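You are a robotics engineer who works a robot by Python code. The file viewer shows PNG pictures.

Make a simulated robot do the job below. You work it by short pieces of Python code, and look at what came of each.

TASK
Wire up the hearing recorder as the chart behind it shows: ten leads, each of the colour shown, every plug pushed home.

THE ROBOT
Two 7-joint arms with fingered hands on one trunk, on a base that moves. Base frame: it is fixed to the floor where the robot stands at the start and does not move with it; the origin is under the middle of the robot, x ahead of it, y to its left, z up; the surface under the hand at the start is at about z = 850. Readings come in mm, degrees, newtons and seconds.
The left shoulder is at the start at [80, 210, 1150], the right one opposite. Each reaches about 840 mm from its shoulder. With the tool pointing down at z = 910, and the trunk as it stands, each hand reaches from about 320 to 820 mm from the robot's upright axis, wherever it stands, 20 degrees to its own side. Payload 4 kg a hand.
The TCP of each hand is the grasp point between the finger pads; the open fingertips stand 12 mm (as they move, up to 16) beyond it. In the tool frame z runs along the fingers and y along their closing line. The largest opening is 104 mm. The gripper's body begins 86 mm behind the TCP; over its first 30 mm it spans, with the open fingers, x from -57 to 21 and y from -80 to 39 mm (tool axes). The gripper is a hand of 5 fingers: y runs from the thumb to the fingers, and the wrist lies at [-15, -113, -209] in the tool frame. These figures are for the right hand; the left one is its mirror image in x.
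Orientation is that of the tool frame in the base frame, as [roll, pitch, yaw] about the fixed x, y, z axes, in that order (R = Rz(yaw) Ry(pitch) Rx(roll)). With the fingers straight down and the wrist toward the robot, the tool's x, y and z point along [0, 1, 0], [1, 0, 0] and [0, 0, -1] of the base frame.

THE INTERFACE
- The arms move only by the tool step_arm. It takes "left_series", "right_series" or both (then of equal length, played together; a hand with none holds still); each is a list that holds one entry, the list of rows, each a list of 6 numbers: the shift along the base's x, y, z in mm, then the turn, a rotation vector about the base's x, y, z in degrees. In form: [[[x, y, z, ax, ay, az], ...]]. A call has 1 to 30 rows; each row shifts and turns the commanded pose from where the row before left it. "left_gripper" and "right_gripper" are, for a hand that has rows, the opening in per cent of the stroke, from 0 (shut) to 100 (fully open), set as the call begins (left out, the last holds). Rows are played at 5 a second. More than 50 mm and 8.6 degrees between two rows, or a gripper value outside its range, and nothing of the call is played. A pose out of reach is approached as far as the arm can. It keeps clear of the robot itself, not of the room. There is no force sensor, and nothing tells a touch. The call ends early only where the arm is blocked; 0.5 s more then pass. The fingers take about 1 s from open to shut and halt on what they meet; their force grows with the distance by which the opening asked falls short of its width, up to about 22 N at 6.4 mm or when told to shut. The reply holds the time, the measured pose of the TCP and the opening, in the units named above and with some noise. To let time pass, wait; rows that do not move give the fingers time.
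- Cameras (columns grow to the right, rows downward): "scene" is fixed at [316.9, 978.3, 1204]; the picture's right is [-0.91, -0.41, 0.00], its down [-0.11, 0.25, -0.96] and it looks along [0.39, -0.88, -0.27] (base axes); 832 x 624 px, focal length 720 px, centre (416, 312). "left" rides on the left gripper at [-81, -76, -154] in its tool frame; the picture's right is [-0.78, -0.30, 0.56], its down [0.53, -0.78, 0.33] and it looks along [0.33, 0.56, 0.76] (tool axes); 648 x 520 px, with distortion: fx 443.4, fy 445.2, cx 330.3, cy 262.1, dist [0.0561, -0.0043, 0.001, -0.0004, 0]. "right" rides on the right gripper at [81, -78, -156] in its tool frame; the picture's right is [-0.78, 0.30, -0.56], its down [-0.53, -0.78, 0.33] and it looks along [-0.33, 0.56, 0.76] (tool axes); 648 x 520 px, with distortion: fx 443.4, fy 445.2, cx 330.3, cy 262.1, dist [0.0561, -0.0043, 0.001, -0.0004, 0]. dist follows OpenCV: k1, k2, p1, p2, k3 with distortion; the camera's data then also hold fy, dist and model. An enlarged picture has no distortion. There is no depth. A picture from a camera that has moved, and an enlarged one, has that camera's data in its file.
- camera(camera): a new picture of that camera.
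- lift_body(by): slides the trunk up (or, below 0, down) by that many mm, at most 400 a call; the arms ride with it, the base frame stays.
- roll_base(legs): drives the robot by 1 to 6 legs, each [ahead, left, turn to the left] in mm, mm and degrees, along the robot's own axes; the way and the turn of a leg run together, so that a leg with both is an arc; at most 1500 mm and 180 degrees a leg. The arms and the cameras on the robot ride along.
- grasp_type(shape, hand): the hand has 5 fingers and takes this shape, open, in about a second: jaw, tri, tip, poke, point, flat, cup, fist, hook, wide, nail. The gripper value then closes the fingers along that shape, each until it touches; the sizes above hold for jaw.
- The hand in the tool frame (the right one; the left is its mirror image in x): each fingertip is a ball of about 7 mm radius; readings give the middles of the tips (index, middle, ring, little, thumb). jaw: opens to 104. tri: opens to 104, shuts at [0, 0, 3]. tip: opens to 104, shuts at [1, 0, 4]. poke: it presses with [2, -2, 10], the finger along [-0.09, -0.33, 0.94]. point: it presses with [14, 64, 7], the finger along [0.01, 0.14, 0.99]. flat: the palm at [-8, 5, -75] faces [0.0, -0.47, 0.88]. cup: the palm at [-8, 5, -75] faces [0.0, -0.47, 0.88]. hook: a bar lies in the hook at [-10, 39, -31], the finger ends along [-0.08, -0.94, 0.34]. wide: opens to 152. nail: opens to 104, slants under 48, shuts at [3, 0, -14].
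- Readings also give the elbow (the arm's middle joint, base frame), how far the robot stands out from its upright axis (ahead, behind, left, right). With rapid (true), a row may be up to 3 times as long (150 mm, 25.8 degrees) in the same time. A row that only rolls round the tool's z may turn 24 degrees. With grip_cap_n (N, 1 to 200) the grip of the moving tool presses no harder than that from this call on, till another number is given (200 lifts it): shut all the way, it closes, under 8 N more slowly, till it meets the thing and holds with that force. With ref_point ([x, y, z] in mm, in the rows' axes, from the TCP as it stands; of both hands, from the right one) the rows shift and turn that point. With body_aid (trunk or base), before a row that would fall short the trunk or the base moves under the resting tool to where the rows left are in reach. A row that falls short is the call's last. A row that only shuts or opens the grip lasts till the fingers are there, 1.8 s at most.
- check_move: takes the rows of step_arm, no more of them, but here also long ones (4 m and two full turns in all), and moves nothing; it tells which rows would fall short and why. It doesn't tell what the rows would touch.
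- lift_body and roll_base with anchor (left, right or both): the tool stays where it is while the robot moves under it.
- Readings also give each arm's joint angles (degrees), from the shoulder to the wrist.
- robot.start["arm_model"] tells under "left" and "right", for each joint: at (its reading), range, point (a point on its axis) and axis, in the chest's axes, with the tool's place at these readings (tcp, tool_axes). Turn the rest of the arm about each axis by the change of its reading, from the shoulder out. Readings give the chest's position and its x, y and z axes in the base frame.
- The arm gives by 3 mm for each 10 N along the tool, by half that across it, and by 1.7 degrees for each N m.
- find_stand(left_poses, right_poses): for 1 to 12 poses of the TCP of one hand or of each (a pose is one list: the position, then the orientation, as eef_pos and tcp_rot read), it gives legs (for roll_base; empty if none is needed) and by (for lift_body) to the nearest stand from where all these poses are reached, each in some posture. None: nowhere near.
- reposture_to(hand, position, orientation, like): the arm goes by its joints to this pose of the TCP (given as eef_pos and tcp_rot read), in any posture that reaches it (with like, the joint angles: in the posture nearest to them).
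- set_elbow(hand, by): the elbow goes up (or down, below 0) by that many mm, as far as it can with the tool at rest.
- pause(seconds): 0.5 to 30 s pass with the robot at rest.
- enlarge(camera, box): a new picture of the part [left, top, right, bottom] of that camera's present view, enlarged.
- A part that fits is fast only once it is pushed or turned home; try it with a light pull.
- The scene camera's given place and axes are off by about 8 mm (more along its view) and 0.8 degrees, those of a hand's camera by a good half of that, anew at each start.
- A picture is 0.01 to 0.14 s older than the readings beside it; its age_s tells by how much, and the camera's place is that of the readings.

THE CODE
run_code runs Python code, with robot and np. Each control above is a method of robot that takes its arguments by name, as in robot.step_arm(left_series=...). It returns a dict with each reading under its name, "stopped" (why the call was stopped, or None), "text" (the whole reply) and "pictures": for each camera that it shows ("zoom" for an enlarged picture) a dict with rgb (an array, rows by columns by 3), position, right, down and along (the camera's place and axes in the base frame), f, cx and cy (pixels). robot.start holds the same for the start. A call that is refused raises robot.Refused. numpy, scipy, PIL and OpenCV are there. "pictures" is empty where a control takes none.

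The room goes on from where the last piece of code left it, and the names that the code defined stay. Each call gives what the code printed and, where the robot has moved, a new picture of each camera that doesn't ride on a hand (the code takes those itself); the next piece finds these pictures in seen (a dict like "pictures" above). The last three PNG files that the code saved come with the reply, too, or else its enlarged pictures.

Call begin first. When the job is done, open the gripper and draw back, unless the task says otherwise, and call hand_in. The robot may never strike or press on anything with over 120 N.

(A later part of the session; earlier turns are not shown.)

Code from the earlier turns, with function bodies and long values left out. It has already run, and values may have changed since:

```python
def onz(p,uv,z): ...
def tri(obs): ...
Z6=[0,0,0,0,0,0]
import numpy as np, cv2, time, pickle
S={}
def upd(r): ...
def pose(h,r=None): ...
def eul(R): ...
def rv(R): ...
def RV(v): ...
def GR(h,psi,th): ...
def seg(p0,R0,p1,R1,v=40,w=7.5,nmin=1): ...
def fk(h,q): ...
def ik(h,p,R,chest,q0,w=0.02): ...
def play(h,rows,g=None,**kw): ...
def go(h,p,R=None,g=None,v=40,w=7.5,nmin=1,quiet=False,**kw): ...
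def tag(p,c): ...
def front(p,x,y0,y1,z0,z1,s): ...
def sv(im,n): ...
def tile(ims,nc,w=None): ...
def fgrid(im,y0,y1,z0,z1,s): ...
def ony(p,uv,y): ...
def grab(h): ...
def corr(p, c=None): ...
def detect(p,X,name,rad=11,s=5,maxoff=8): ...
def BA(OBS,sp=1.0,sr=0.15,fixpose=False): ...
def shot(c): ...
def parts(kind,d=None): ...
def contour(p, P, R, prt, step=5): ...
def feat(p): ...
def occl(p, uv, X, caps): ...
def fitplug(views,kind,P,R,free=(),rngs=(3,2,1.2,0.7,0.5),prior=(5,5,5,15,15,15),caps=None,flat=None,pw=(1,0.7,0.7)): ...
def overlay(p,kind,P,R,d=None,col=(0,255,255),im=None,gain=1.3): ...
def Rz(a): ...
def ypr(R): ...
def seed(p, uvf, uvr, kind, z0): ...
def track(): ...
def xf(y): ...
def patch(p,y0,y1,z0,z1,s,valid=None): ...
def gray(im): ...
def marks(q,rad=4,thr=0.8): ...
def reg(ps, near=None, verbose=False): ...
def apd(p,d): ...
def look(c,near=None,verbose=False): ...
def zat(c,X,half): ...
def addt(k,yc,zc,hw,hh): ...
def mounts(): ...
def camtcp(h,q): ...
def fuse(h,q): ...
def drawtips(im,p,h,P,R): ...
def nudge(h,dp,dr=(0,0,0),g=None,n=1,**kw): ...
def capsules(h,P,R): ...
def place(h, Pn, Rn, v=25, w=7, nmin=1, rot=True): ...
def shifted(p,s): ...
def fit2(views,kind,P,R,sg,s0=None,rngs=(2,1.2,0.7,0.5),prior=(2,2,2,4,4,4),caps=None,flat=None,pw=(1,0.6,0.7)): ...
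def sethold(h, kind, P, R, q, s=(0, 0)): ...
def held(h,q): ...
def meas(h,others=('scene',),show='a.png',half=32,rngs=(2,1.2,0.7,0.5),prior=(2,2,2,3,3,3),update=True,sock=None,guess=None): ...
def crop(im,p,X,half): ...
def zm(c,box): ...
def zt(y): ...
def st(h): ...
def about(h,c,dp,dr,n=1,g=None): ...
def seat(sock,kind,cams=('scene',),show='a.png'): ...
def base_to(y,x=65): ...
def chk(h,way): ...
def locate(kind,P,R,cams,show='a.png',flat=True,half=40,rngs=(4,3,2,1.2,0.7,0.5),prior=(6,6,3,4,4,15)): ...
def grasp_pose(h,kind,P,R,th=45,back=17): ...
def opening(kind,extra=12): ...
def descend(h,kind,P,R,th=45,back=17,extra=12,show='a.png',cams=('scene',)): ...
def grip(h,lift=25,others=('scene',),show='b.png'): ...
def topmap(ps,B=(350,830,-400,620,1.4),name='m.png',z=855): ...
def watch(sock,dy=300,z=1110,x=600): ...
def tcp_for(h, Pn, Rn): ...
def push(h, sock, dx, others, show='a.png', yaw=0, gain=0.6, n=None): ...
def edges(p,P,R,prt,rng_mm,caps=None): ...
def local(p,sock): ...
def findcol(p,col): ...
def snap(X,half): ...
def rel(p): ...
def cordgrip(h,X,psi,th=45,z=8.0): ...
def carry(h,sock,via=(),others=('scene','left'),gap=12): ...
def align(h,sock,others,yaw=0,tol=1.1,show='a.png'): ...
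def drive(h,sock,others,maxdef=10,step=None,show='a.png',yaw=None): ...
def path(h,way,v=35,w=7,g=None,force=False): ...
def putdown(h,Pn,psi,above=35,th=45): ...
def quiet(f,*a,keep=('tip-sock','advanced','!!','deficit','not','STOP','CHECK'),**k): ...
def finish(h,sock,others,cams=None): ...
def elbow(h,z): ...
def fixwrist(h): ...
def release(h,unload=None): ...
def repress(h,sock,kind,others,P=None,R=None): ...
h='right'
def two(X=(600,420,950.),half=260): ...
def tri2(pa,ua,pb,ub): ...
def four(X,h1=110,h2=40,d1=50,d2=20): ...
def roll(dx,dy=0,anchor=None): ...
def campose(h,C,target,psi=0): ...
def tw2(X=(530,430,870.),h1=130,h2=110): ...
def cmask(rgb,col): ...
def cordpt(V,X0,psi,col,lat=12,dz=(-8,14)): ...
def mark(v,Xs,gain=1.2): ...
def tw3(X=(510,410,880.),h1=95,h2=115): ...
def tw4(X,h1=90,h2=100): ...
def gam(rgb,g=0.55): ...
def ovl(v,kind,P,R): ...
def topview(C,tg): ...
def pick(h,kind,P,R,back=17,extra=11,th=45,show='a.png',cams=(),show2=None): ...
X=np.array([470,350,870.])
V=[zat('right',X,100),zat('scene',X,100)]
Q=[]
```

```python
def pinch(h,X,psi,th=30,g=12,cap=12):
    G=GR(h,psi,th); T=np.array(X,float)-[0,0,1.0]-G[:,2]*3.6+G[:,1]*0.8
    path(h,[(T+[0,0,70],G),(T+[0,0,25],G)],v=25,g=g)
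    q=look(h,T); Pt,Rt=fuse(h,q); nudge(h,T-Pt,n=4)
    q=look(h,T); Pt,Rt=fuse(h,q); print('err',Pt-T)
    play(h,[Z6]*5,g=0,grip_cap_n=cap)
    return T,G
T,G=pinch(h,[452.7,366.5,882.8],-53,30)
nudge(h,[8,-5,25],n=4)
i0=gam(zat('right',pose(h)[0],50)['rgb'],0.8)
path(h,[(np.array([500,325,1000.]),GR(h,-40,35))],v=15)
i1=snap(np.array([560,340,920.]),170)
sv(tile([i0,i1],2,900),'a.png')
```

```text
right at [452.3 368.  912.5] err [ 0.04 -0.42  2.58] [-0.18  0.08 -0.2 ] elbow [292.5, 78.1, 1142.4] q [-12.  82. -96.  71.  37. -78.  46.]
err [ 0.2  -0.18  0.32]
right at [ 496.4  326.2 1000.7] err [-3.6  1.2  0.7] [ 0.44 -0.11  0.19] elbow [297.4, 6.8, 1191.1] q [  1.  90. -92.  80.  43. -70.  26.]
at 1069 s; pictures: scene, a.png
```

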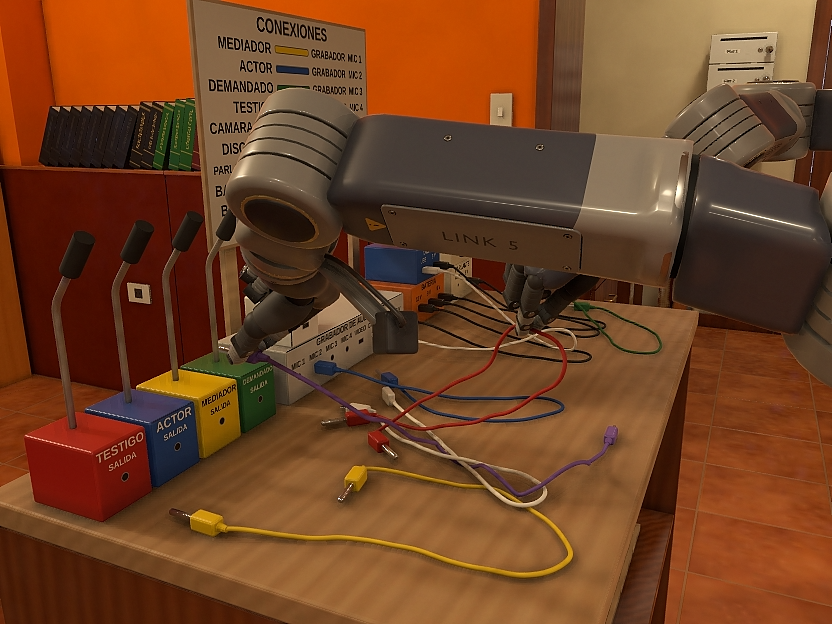

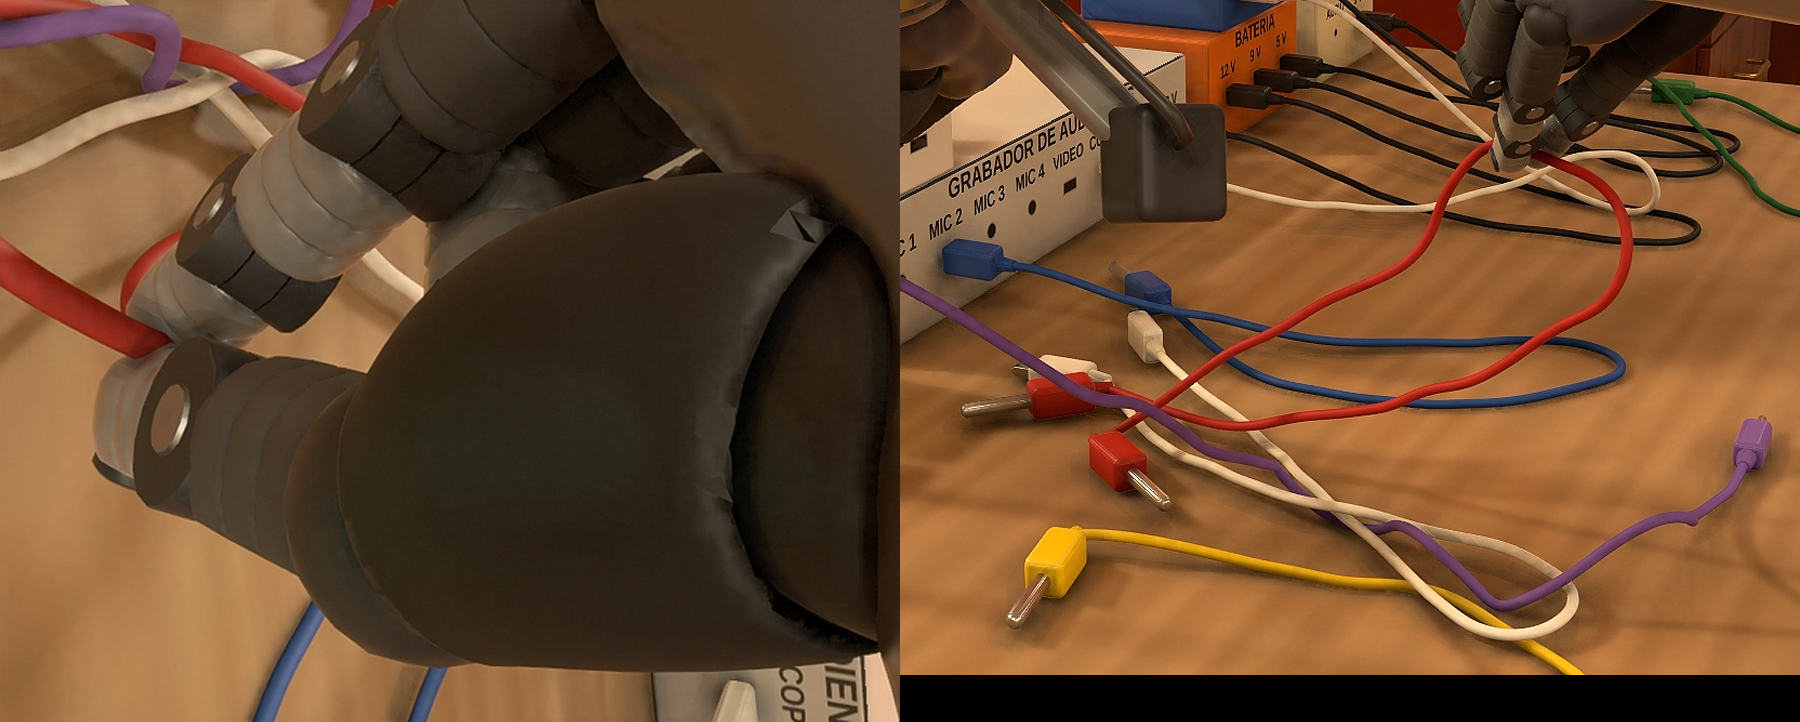

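```python
path(h,[(np.array([590,300,1110.]),GR(h,-25,50)),(np.array([645,290,1220.]),GR(h,-15,60)),(np.array([645,280,1300.]),GR(h,-15,65))],v=15)
robot.pause(seconds=1)
i0=snap(np.array([620,290,980.]),170)
path(h,[(np.array([500,120,1300.]),GR(h,-15,65))],v=12)
robot.pause(seconds=1.5)
i1=snap(np.array([500,130,950.]),170)
sv(tile([i0,i1],2,900),'a.png')
```

```text
right at [ 644.3  280.8 1298.4] err [-0.7  0.8 -1.6] [-0.3  -0.13 -0.14] elbow [274.9, -16.3, 1298.9] q [  6. 112. -80.  53.  68. -48. -40.]
right at [ 501.6  118.  1301.3] err [ 1.6 -2.   1.3] [ 0.12 -0.03 -0.13] elbow [206.7, -177.3, 1233.8] q [ 42. 101. -51.  98.  68. -68. -39.]
at 1083 s; pictures: scene, a.png
```

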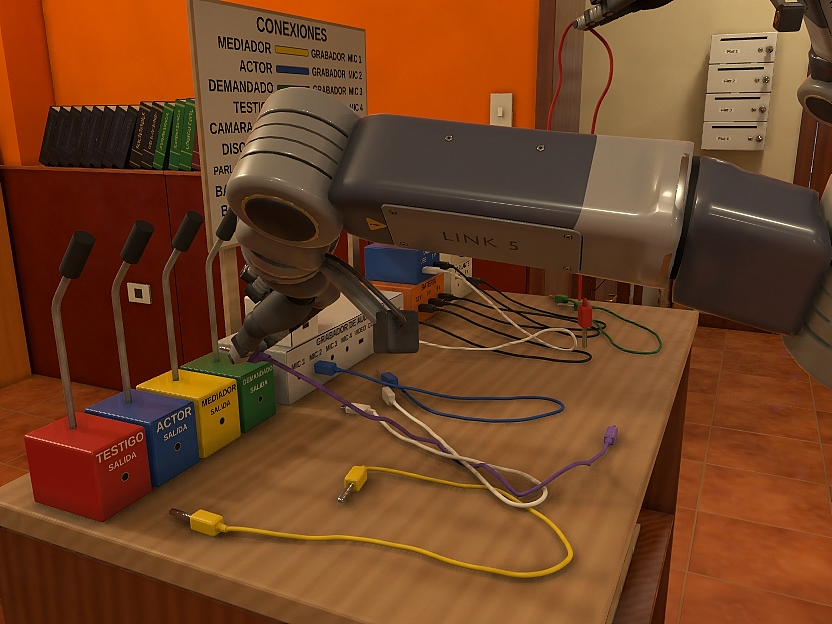

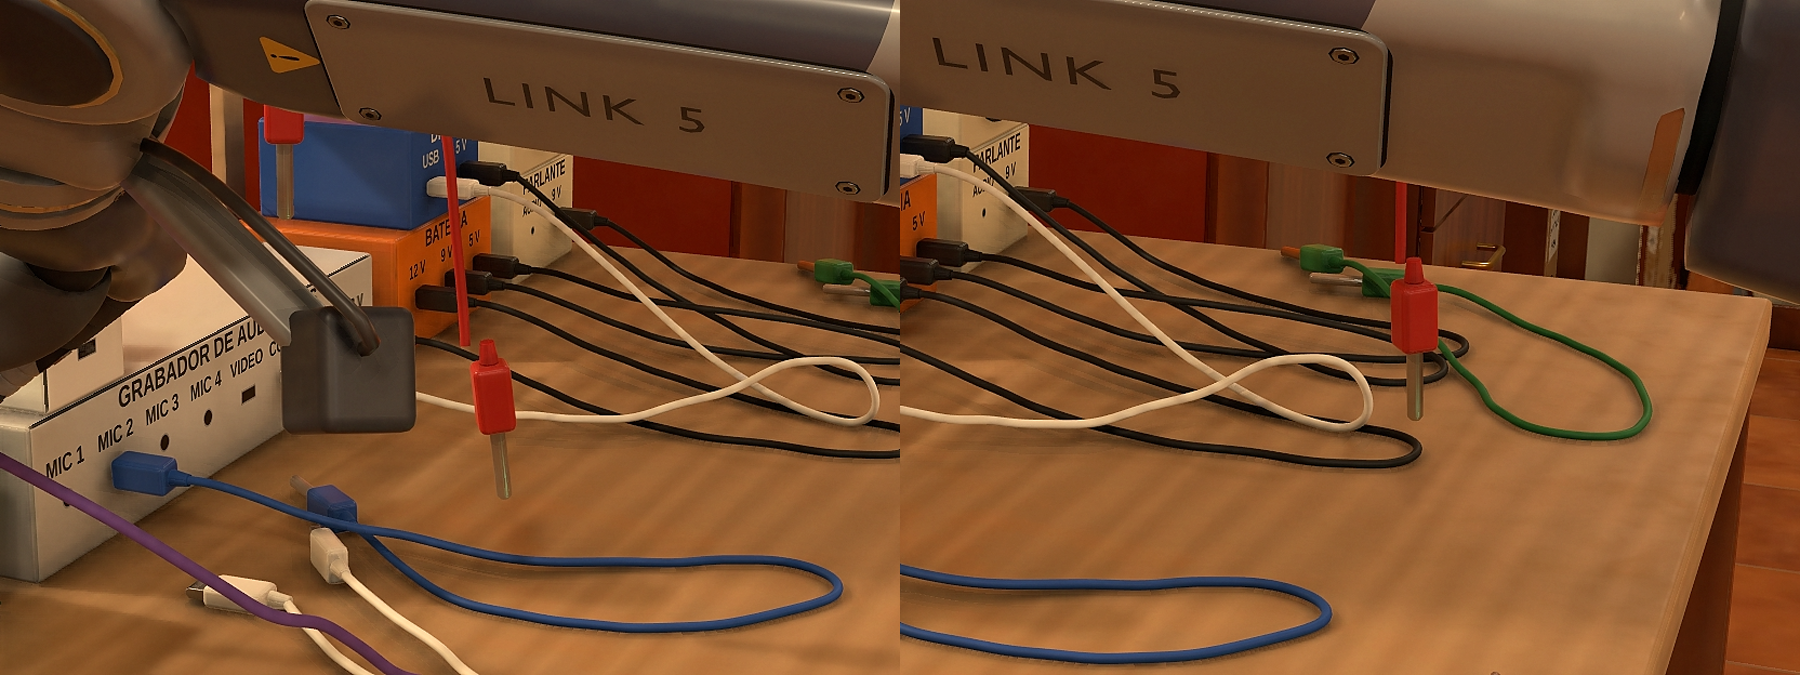

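```python
import inspect
print(pose('right'), pose('left'))
print({k:S[k] for k in S if k not in('pictures','text')})
a=look('scene'); b=look('left'); c=look('right')
from PIL import Image
Image.fromarray(a['rgb']).save('a.png'); Image.fromarray(b['rgb']).save('b.png'); Image.fromarray(c['rgb']).save('c.png')
```

```text
(array([ 501.6,  118. , 1301.3]), array([[-0.41,  0.26,  0.88],
       [ 0.11,  0.97, -0.24],
       [-0.91,  0.  , -0.42]])) (array([ 676.8,  532.6, 1015.6]), array([[ 0.71, -0.  ,  0.71],
       [ 0.  , -1.  , -0.  ],
       [ 0.71,  0.  , -0.71]]))
{'stopped': None, 't': 1081.6, 'left_eef_pos': [676.8, 532.6, 1015.6], 'left_tcp_rot': [179.8, -45.1, 0.1], 'left_gripper_width': 4.9, 'left_shape': 'tip', 'left_fingertips': [[-1.1, 11.3, 5.1], [9.5, -1.9, -58.8], [24.3, -3.8, -64.6], [37.0, -5.4, -70.3], [-0.6, -10.6, 3.7]], 'left_joint angles': [32.3, 81.5, -61.0, 28.8, 108.2, -64.7, -122.0], 'left_elbow': [233.6, 625.9, 1135.0], 'right_eef_pos': [501.6, 118.0, 1301.3], 'right_tcp_rot': [179.7, 65.0, 164.6], 'right_gripper_width': 0.1, 'right_shape': 'tip', 'right_fingertips': [[2.3, 5.5, 3.7], [-9.1, -2.1, -59.4], [-24.9, -4.5, -65.3], [-36.7, -5.5, -70.9], [1.7, -7.7, 4.0]], 'right_joint angles': [42.4, 101.2, -51.2, 98.0, 67.6, -67.7, -38.6], 'right_elbow': [206.7, -177.3, 1233.8], "left joints allow a turn about the tool's z of": [20.0, -60.0], 'trunk travel left (down, up)': [-563.0, 277.0], 'robot x, y, heading': [-83.7, 244.1, -0.0], 'stands out': [774.0, 270.0, 463.0, 496.0], 'chest position': [-78.3, 243.3, 1189.1], 'chest axes': [[1.0, 0.0013, -0.0034], [-0.0013, 1.0, -0.0004], [0.0034, 0.0004, 1.0]], "right joints allow a turn about the tool's z of": [250.0, 0.0], 'taken': '', 'right hand out of reach, approached as far as the arm can': 'row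 1 (row 1: joint 4 at its end (1 is at the shoulder); short by 4.0 mm and 0.0 degrees)', 'cut short': 'leg 1'}
at 1086 s; pictures: a.png, b.png, c.png
```

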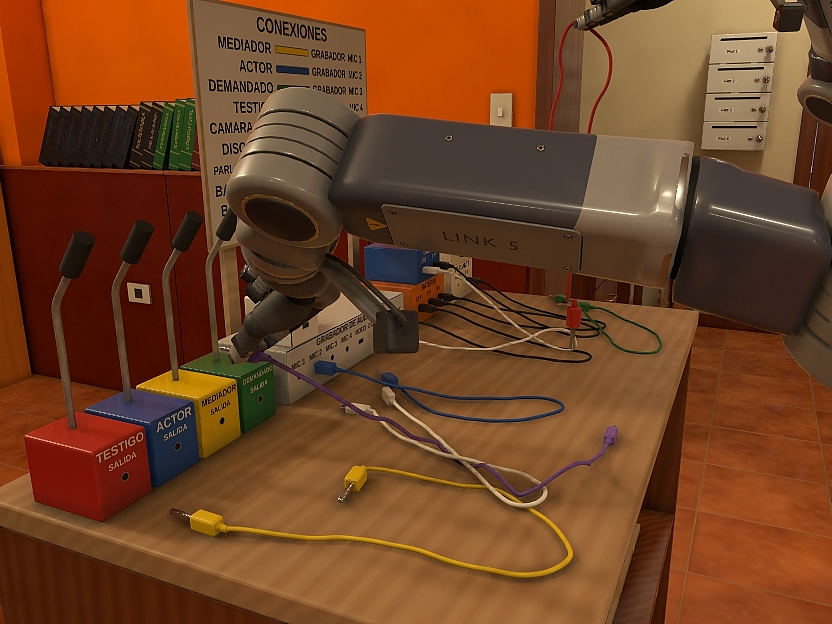

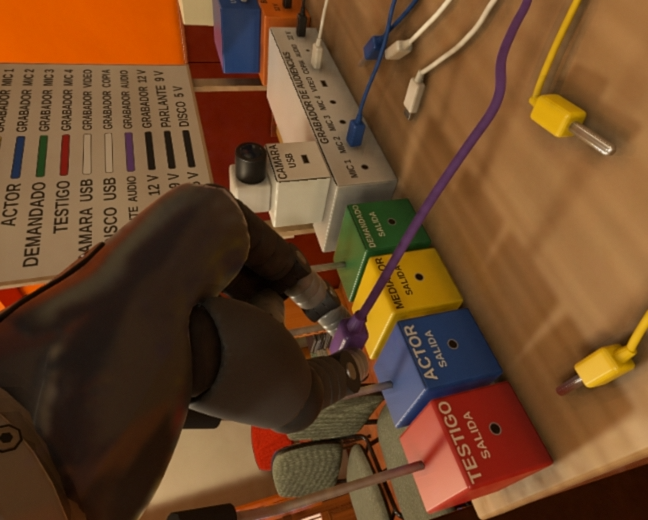

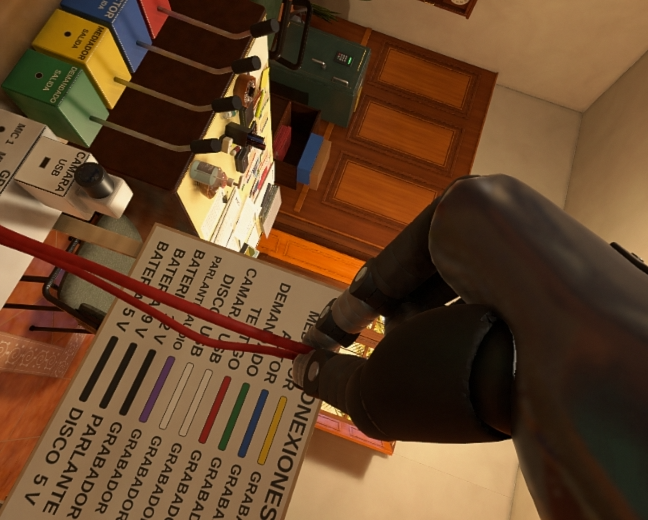

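```python
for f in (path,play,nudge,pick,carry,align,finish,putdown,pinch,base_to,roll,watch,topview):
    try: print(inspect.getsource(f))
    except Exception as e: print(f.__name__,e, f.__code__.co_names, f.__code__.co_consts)
z=robot.enlarge(camera='scene',box=[400,240,720,480])
Image.fromarray(z['pictures']['zoom']['rgb']).save('a.png')
```

```text
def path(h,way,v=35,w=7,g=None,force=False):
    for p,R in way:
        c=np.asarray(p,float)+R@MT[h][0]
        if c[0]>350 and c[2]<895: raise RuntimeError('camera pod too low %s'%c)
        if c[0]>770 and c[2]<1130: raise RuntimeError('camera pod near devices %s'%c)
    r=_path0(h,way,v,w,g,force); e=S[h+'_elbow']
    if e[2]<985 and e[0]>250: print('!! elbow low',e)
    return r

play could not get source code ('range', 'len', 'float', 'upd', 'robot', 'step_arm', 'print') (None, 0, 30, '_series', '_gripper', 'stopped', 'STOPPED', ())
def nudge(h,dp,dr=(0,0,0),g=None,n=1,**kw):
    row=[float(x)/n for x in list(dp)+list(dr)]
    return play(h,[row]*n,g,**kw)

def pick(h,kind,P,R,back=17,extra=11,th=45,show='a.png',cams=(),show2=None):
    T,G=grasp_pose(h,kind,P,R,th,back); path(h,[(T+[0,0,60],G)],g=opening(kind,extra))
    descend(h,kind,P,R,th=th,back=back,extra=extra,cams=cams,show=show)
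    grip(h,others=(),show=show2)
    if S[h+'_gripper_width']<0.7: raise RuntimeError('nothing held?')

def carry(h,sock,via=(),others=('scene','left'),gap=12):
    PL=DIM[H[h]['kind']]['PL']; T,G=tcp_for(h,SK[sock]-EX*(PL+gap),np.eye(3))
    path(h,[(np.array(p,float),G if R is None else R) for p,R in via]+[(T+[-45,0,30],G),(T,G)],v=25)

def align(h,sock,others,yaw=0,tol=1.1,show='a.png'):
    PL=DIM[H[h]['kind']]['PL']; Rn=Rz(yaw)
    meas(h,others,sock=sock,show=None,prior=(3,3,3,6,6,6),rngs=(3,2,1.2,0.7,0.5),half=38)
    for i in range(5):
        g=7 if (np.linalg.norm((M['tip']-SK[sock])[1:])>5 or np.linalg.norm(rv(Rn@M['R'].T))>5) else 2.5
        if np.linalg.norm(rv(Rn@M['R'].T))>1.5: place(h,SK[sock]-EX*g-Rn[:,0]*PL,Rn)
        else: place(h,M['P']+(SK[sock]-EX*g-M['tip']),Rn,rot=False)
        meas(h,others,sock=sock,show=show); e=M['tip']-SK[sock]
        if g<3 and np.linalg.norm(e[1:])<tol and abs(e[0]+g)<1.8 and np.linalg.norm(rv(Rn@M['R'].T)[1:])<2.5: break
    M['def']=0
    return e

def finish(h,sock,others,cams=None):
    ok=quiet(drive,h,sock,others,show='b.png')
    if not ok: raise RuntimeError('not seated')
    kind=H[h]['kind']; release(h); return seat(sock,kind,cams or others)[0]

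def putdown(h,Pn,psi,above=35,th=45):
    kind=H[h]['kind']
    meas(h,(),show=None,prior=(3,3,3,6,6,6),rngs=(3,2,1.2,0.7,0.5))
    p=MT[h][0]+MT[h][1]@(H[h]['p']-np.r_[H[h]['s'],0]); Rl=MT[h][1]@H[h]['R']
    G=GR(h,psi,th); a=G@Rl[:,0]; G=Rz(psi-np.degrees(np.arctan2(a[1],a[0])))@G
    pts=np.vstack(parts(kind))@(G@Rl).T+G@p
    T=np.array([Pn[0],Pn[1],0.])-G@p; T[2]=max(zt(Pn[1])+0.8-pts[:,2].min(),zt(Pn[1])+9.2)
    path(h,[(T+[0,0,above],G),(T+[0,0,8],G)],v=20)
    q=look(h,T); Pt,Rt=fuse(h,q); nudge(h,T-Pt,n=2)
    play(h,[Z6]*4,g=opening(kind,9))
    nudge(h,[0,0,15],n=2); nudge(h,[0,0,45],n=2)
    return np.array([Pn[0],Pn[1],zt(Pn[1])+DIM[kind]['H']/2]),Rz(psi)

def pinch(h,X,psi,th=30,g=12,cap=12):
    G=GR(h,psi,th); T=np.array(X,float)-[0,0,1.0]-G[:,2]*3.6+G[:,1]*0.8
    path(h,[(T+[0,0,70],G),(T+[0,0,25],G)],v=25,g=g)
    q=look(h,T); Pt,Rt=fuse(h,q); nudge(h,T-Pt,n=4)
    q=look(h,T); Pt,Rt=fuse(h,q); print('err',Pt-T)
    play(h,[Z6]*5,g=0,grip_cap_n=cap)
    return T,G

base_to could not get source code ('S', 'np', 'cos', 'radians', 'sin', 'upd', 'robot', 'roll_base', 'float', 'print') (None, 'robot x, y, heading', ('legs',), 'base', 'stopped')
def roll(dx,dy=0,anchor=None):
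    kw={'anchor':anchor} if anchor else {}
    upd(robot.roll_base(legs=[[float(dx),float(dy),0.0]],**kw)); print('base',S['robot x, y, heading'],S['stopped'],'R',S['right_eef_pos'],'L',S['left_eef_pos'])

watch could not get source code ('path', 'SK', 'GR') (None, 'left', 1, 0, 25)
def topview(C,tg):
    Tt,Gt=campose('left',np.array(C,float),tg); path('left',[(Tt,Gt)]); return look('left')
at 1088 s; pictures: a.png
```

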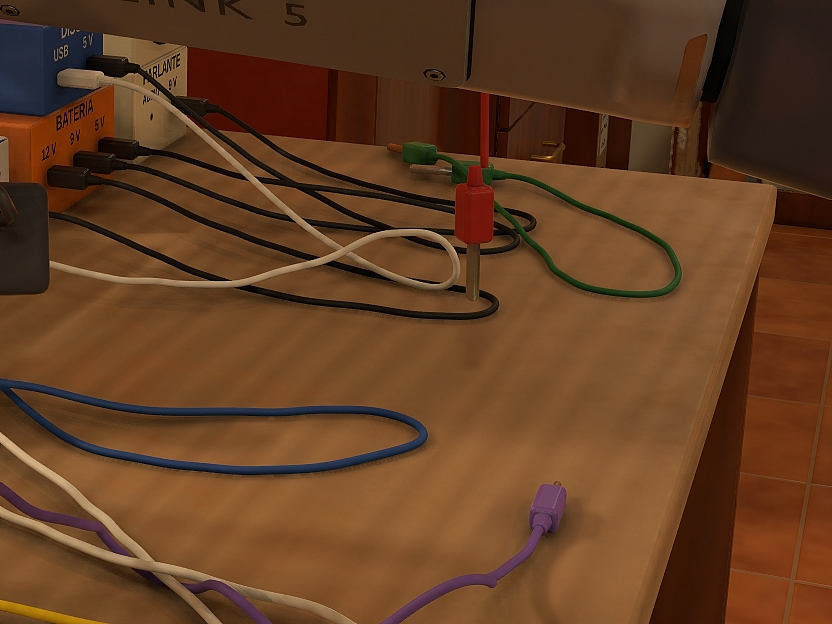

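```python
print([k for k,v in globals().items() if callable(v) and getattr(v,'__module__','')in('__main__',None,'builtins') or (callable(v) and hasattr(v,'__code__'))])
def rayy(p,u,v,y):
    d=np.array(p['along'])+np.array(p['right'])*(u-p['cx'])/p['f']+np.array(p['down'])*(v-p['cy'])/p['f']
    o=np.array(p['position']); return o+d*(y-o[1])/d[1]
zp=z['pictures']['zoom']
print(rayy(zp,473,300,118), rayy(a,577,25,118))
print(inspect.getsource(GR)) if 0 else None
way=[([520,100,1265],GR(h,-15,60)),([470,100,1205],GR(h,-15,55)),([520,30,1160],GR(h,-15,50)),([460,20,1100],GR(h,-15,45)),([430,-140,880],GR(h,-15,40))]
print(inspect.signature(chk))
```

```text
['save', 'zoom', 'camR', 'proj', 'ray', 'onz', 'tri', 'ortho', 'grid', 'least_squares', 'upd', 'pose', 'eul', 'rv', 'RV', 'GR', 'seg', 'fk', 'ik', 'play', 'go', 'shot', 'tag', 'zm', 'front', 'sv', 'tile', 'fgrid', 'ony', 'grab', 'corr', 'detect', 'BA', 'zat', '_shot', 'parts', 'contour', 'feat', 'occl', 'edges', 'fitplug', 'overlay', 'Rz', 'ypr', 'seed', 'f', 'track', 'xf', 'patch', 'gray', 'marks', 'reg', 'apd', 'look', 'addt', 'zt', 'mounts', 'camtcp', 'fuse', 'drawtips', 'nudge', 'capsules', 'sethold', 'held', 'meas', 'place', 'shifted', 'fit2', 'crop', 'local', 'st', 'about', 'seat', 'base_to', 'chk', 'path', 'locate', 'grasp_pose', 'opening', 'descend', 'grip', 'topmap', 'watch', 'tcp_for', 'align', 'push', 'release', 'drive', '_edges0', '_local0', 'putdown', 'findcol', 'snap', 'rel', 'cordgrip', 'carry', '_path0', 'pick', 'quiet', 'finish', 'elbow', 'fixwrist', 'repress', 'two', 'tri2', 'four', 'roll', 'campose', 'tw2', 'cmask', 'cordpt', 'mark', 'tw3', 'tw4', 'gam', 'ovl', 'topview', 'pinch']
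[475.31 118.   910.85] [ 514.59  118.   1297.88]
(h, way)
at 1088 s; pictures: none, as the robot has not moved
```

```python
way=[([545,90,1270],GR(h,-15,62)),([545,90,1238],GR(h,-15,60)),([480,85,1190],GR(h,-15,58)),([480,70,1165],GR(h,-15,55))]
path(h,way[:1],v=15); robot.pause(seconds=1.5)
path(h,way[1:2],v=8); path(h,way[2:],v=12)
z=robot.enlarge(camera='scene',box=[400,240,720,480])
Image.fromarray(z['pictures']['zoom']['rgb']).save('a.png'); print(pose(h)[0])
```

```text
right at [ 544.2   89.3 1268.3] err [-0.8 -0.7 -1.7] [0.19 0.16 0.16] elbow [203.9, -181.2, 1205.6] q [ 42.  96. -53.  91.  69. -64. -48.]
right at [ 546.1   90.8 1238.3] err [1.1 0.8 0.3] [ 0.  -0.   0.1] elbow [206.9, -183.1, 1190.0] q [ 42.  92. -55.  92.  68. -63. -47.]
right at [ 480.7   70.7 1165.9] err [0.7 0.7 0.9] [-0.35 -0.22  0.29] elbow [159.3, -217.6, 1140.5] q [ 54.  84. -58. 110.  68. -65. -42.]
[ 480.7   70.7 1165.9]
at 1098 s; pictures: scene, a.png
```

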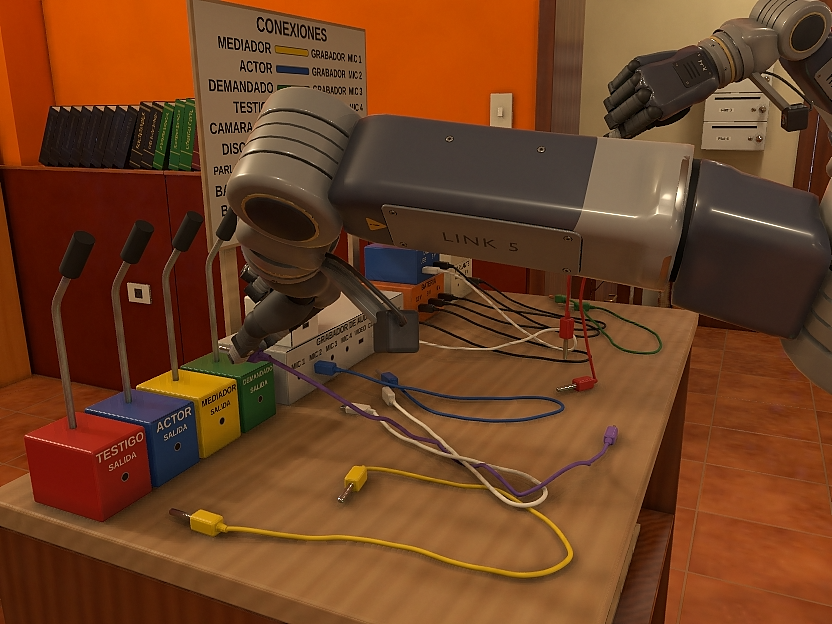

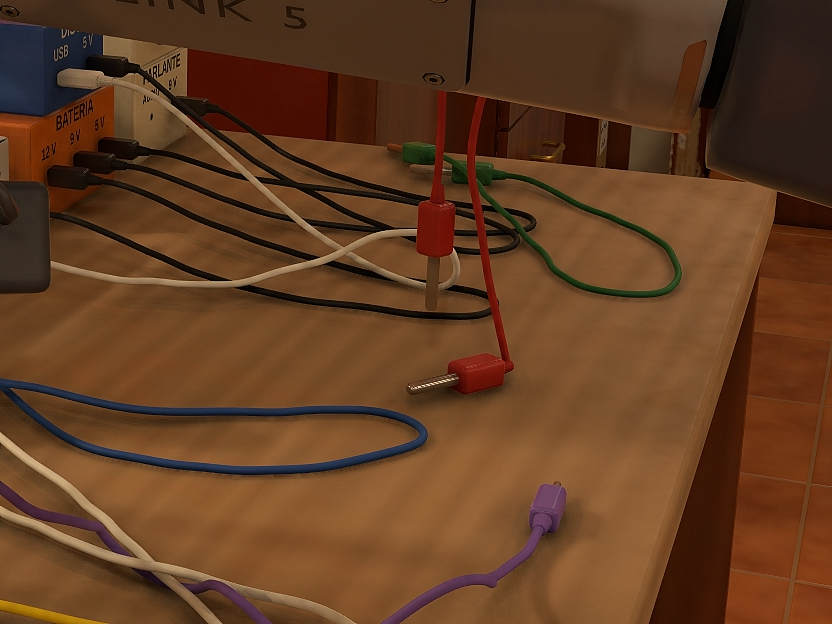

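```python
zp=z['pictures']['zoom']
print('plug1',onz(zp,478,373,858),'black U',onz(zp,496,303,853),'green U',onz(zp,660,295,853),'blue U',onz(zp,425,435,853))
path(h,[([490,5,1150],GR(h,-15,53))],v=12); robot.pause(seconds=1)
path(h,[([490,5,1120],GR(h,-15,52))],v=8); path(h,[([435,0,1075],GR(h,-15,50))],v=12)
z=robot.enlarge(camera='scene',box=[400,240,720,480])
Image.fromarray(z['pictures']['zoom']['rgb']).save('a.png'); print(pose(h)[0])
```

```text
Traceback (most recent call last):
  File "code177", line 2, in <module>
    print('plug1',onz(zp,478,373,858),'black U',onz(zp,496,303,853),'green U',onz(zp,660,295,853),'blue U',onz(zp,425,435,853))
                  ~~~^^^^^^^^^^^^^^^^
TypeError: onz() takes 3 positional arguments but 4 were given
at 1098 s; pictures: none, as the robot has not moved
```

```python
print('plug1',onz(zp,(478,373),858),'black U',onz(zp,(496,303),853),'green U',onz(zp,(660,295),853),'blue U',onz(zp,(425,435),853))
path(h,[([490,5,1150],GR(h,-15,53))],v=12); robot.pause(seconds=1)
path(h,[([490,5,1120],GR(h,-15,52))],v=8); path(h,[([435,0,1075],GR(h,-15,50))],v=12)
z=robot.enlarge(camera='scene',box=[400,240,720,480])
Image.fromarray(z['pictures']['zoom']['rgb']).save('a.png'); print(pose(h)[0])
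```

```text
plug1 [478.2   75.69 858.  ] black U [493.48 -51.82 853.  ] green U [ 409.65 -104.78  853.  ] blue U [487.03 153.81 853.  ]
right at [ 489.2    4.1 1148.8] err [-0.8 -0.9 -1.2] [ 0.28  0.34 -0.26] elbow [121.6, -232.6, 1116.1] q [ 62.  78. -57. 105.  75. -64. -56.]
right at [ 489.5    4.7 1120.5] err [-0.5 -0.3  0.5] [-0.31 -0.23 -0.22] elbow [115.8, -228.4, 1097.3] q [ 62.  74. -60. 106.  72. -62. -57.]
right at [ 435.    -1.5 1073.9] err [ 0.  -1.5 -1.1] [0.43 0.09 0.16] elbow [61.5, -232.3, 1059.3] q [ 73.  66. -64. 117.  72. -63. -58.]
[ 435.    -1.5 1073.9]
at 1107 s; pictures: scene, a.png
```

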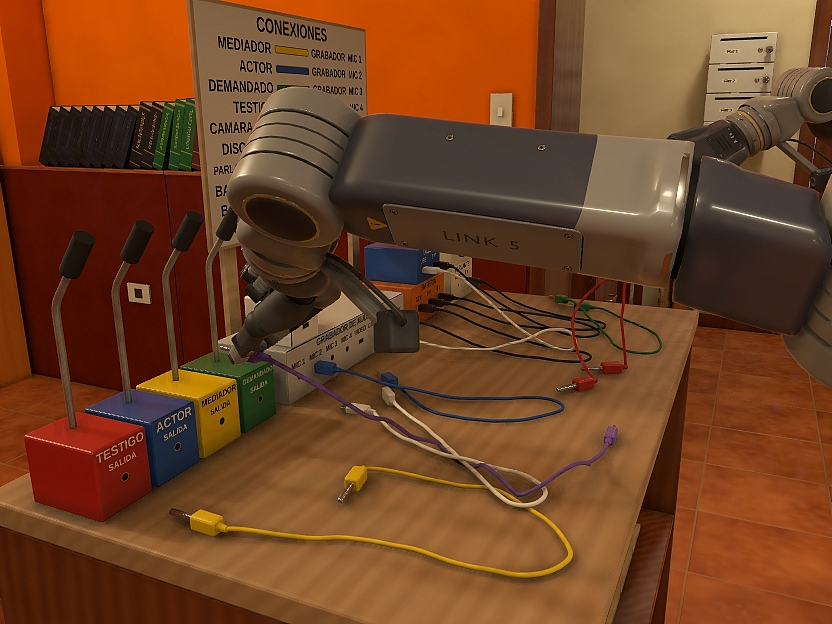

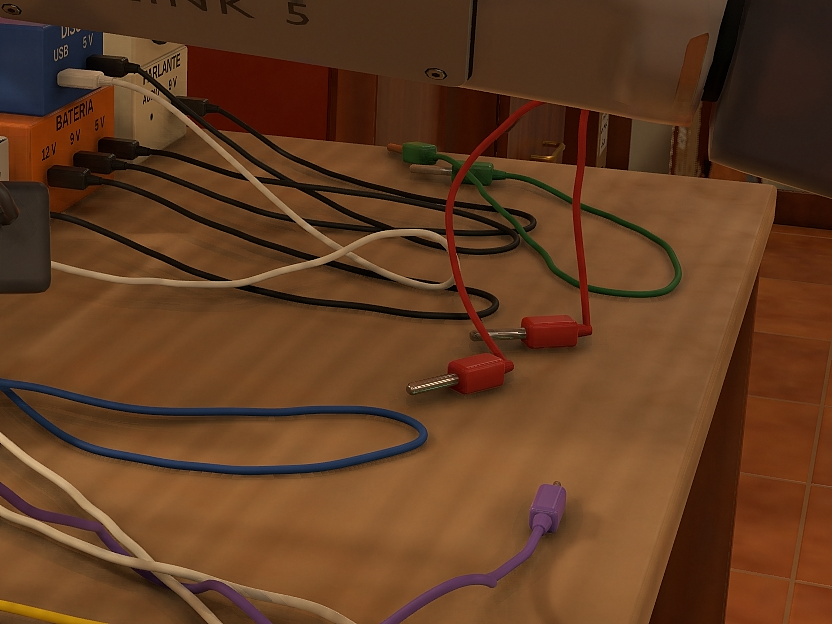

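```python
way=[([428,-80,1040],GR(h,-20,48)),([425,-150,980],GR(h,-25,44)),([425,-200,915],GR(h,-30,38)),([425,-212,880],GR(h,-30,35))]
print(chk(h,way))
path(h,way,v=20)
z=robot.enlarge(camera='scene',box=[480,220,760,430])
Image.fromarray(z['pictures']['zoom']['rgb']).save('a.png'); print(pose(h)[0])
```

```text
True
right at [ 424.8 -209.4  880.5] err [-0.2  2.6  0.5] [-0.29 -0.18 -0.02] elbow [-17.3, -197.3, 995.4] q [ 89.  52. -73.  85.  80. -60. -91.]
[ 424.8 -209.4  880.5]
at 1111 s; pictures: scene, a.png
```

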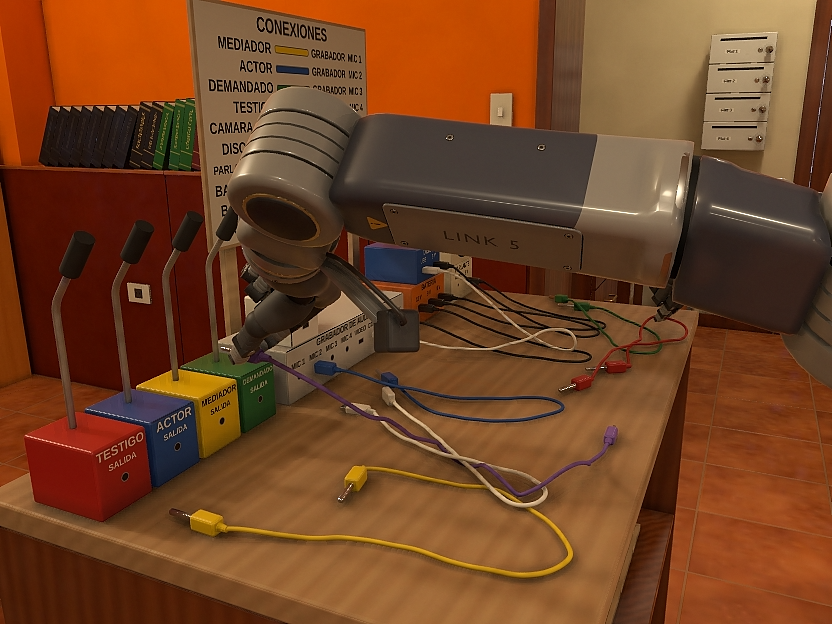

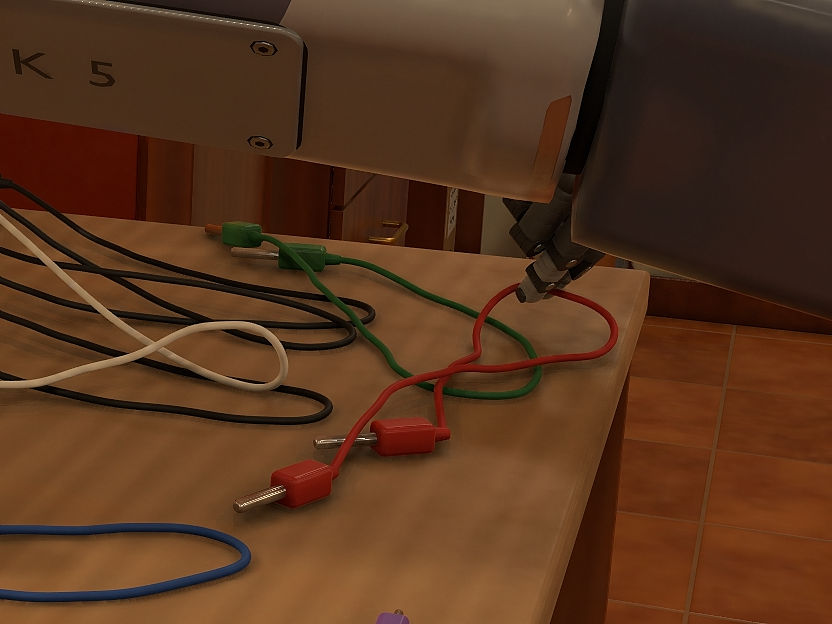

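```python
path(h,[([442,-225,870],GR(h,-30,35))],v=12)
play(h,[Z6]*5,g=25,grip_cap_n=200)
nudge(h,[0,0,30],n=3); nudge(h,[0,0,90],n=3)
z=robot.enlarge(camera='scene',box=[480,220,760,430])
Image.fromarray(z['pictures']['zoom']['rgb']).save('a.png'); print(pose(h)[0])
# hover to look at the white/purple crossing
way=[([480,0,1100],GR(h,0,40)),([560,250,1050],GR(h,0,35))]
print(chk(h,way))
```

```text
right at [ 442.7 -225.1  870.4] err [ 0.7 -0.1  0.4] [ 0.22  0.22 -0.04] elbow [2.1, -205.4, 1001.0] q [ 85.  53. -71.  78.  83. -60. -95.]
[ 441.8 -227.2  990.2]
True
at 1116 s; pictures: scene, a.png
```

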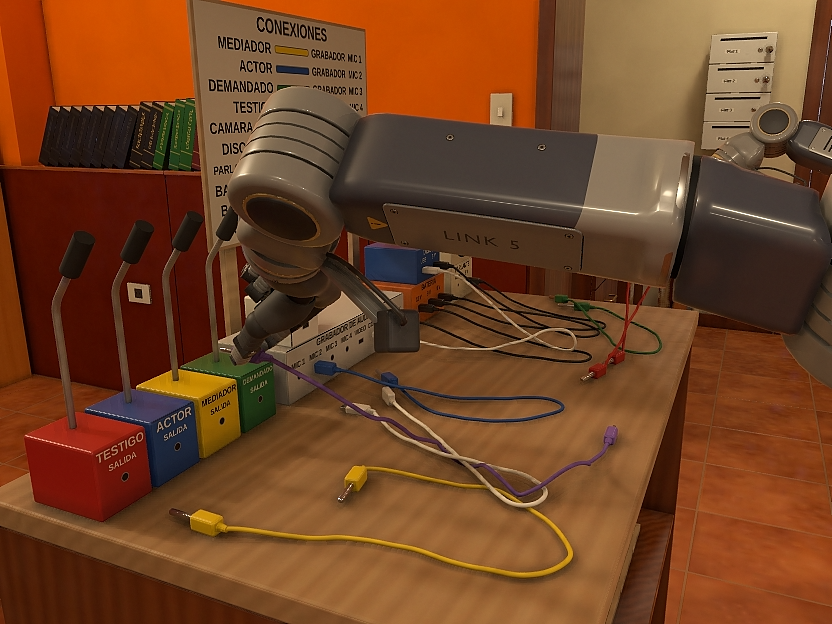

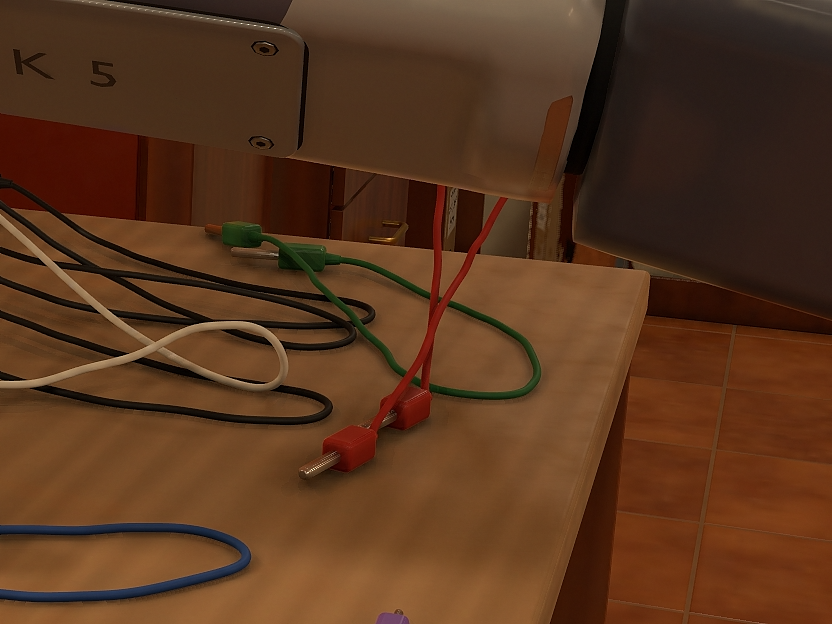

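```python
print(S['right_gripper_width'],S['right_fingertips'])
c=look('right'); sv(gam(c['rgb'],0.7),'a.png')
v=zat('right',pose(h)[0],70); sv(gam(v['rgb'],0.7),'b.png')
```

```text
26.6 [[-0.3, 20.9, 5.0], [-9.3, -3.8, -47.9], [-24.8, -7.4, -56.0], [-36.4, -8.0, -61.9], [-0.4, -21.5, 3.1]]
at 1116 s; pictures: a.png, b.png
```

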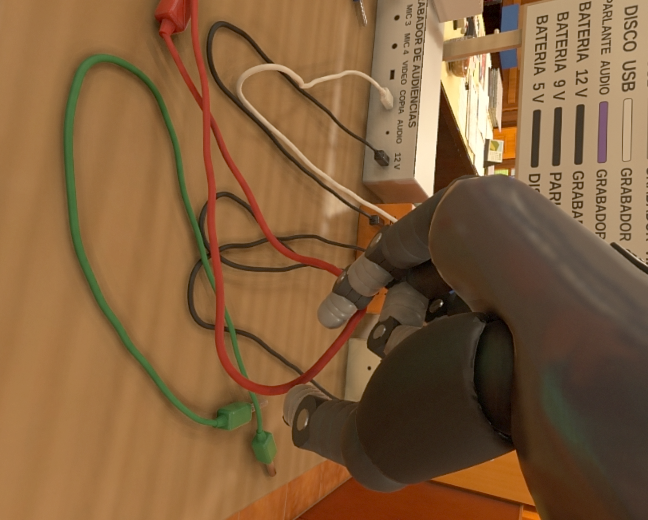

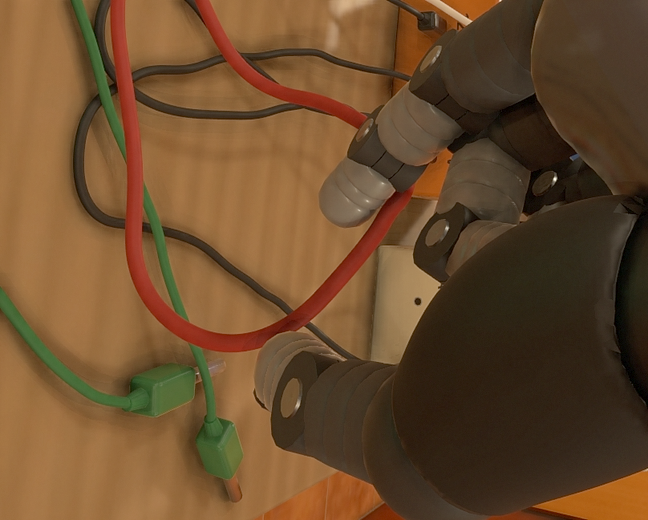

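```python
way=[([442,-235,920],GR(h,-30,25)),([442,-235,872],GR(h,-30,12))]
print(chk(h,way)); path(h,way,v=20)
play(h,[Z6]*5,g=55)
v=zat('right',pose(h)[0],80); sv(gam(v['rgb'],0.7),'b.png')
z=robot.enlarge(camera='scene',box=[520,250,720,400]); sv(z['pictures']['zoom']['rgb'],'a.png')
```

```text
True
right at [ 443.7 -234.4  873. ] err [1.7 0.6 1. ] [0.18 0.12 0.22] elbow [71.0, -227.9, 1055.8] q [ 70.  65. -67.  55.  93. -77. -88.]
at 1120 s; pictures: scene, b.png, a.png
```

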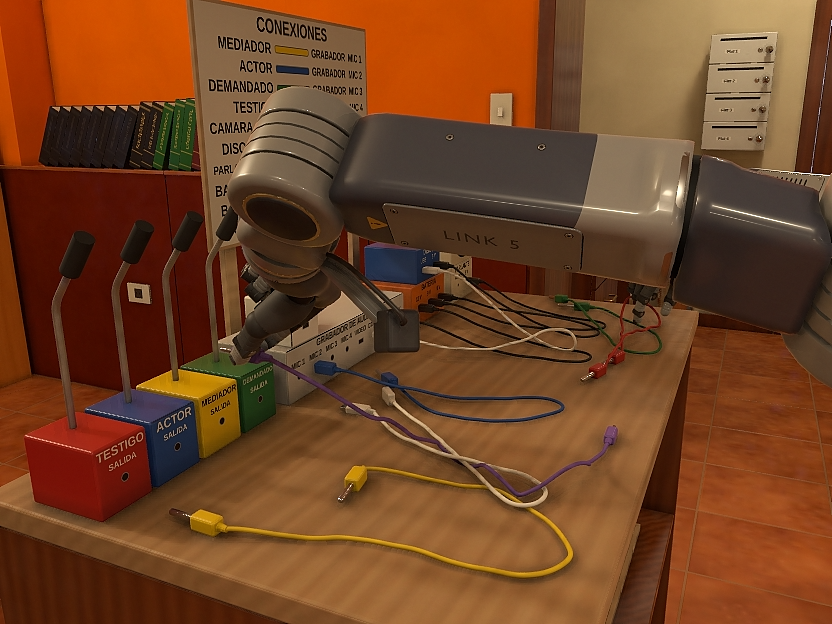

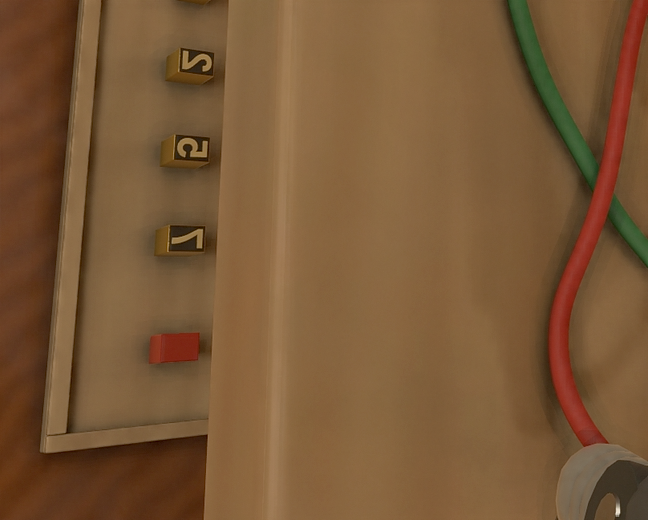

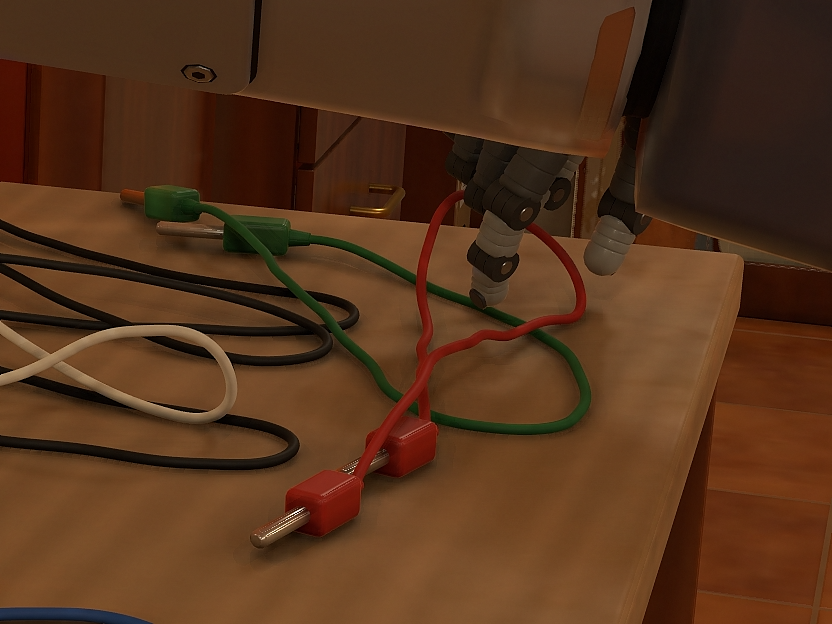

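```python
print(S['right_gripper_width'],S['right_fingertips'])
c=look('right'); sv(gam(c['rgb'],0.7),'a.png')
z=robot.enlarge(camera='scene',box=[600,265,700,340]); sv(gam(z['pictures']['zoom']['rgb'],0.6),'b.png')
```

```text
56.2 [[0.5, 35.8, 3.7], [-9.4, -3.7, -47.2], [-24.8, -7.4, -56.0], [-36.4, -8.0, -61.9], [0.2, -36.7, 2.6]]
at 1120 s; pictures: a.png, b.png
```

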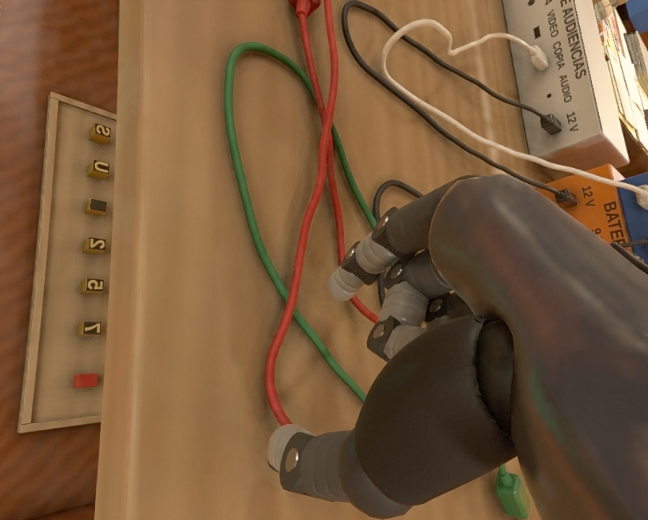

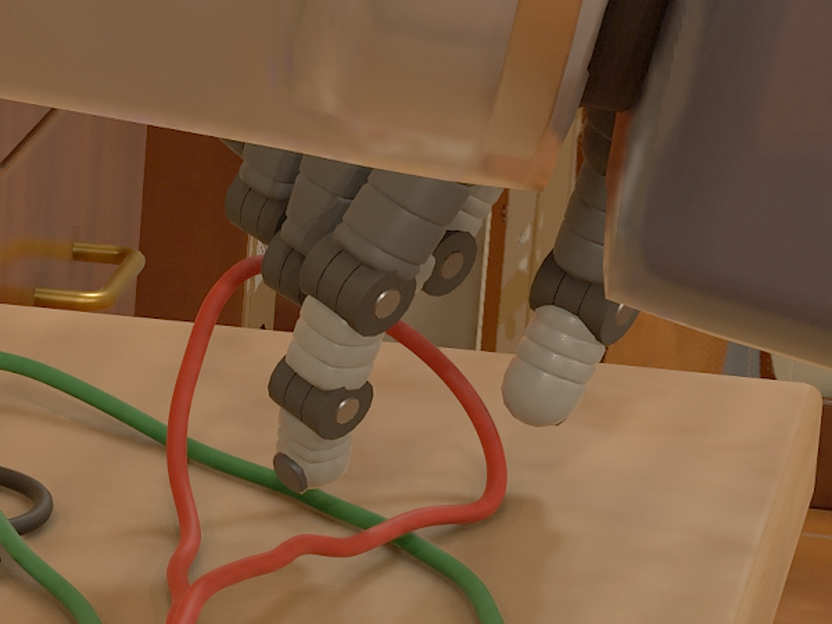

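```python
nudge(h,[-5,8,40],n=4)
z=robot.enlarge(camera='scene',box=[540,250,720,385]); sv(gam(z['pictures']['zoom']['rgb'],0.7),'b.png')
c=look('right'); sv(gam(c['rgb'],0.7),'a.png')
```

```text
at 1121 s; pictures: scene, b.png, a.png
```

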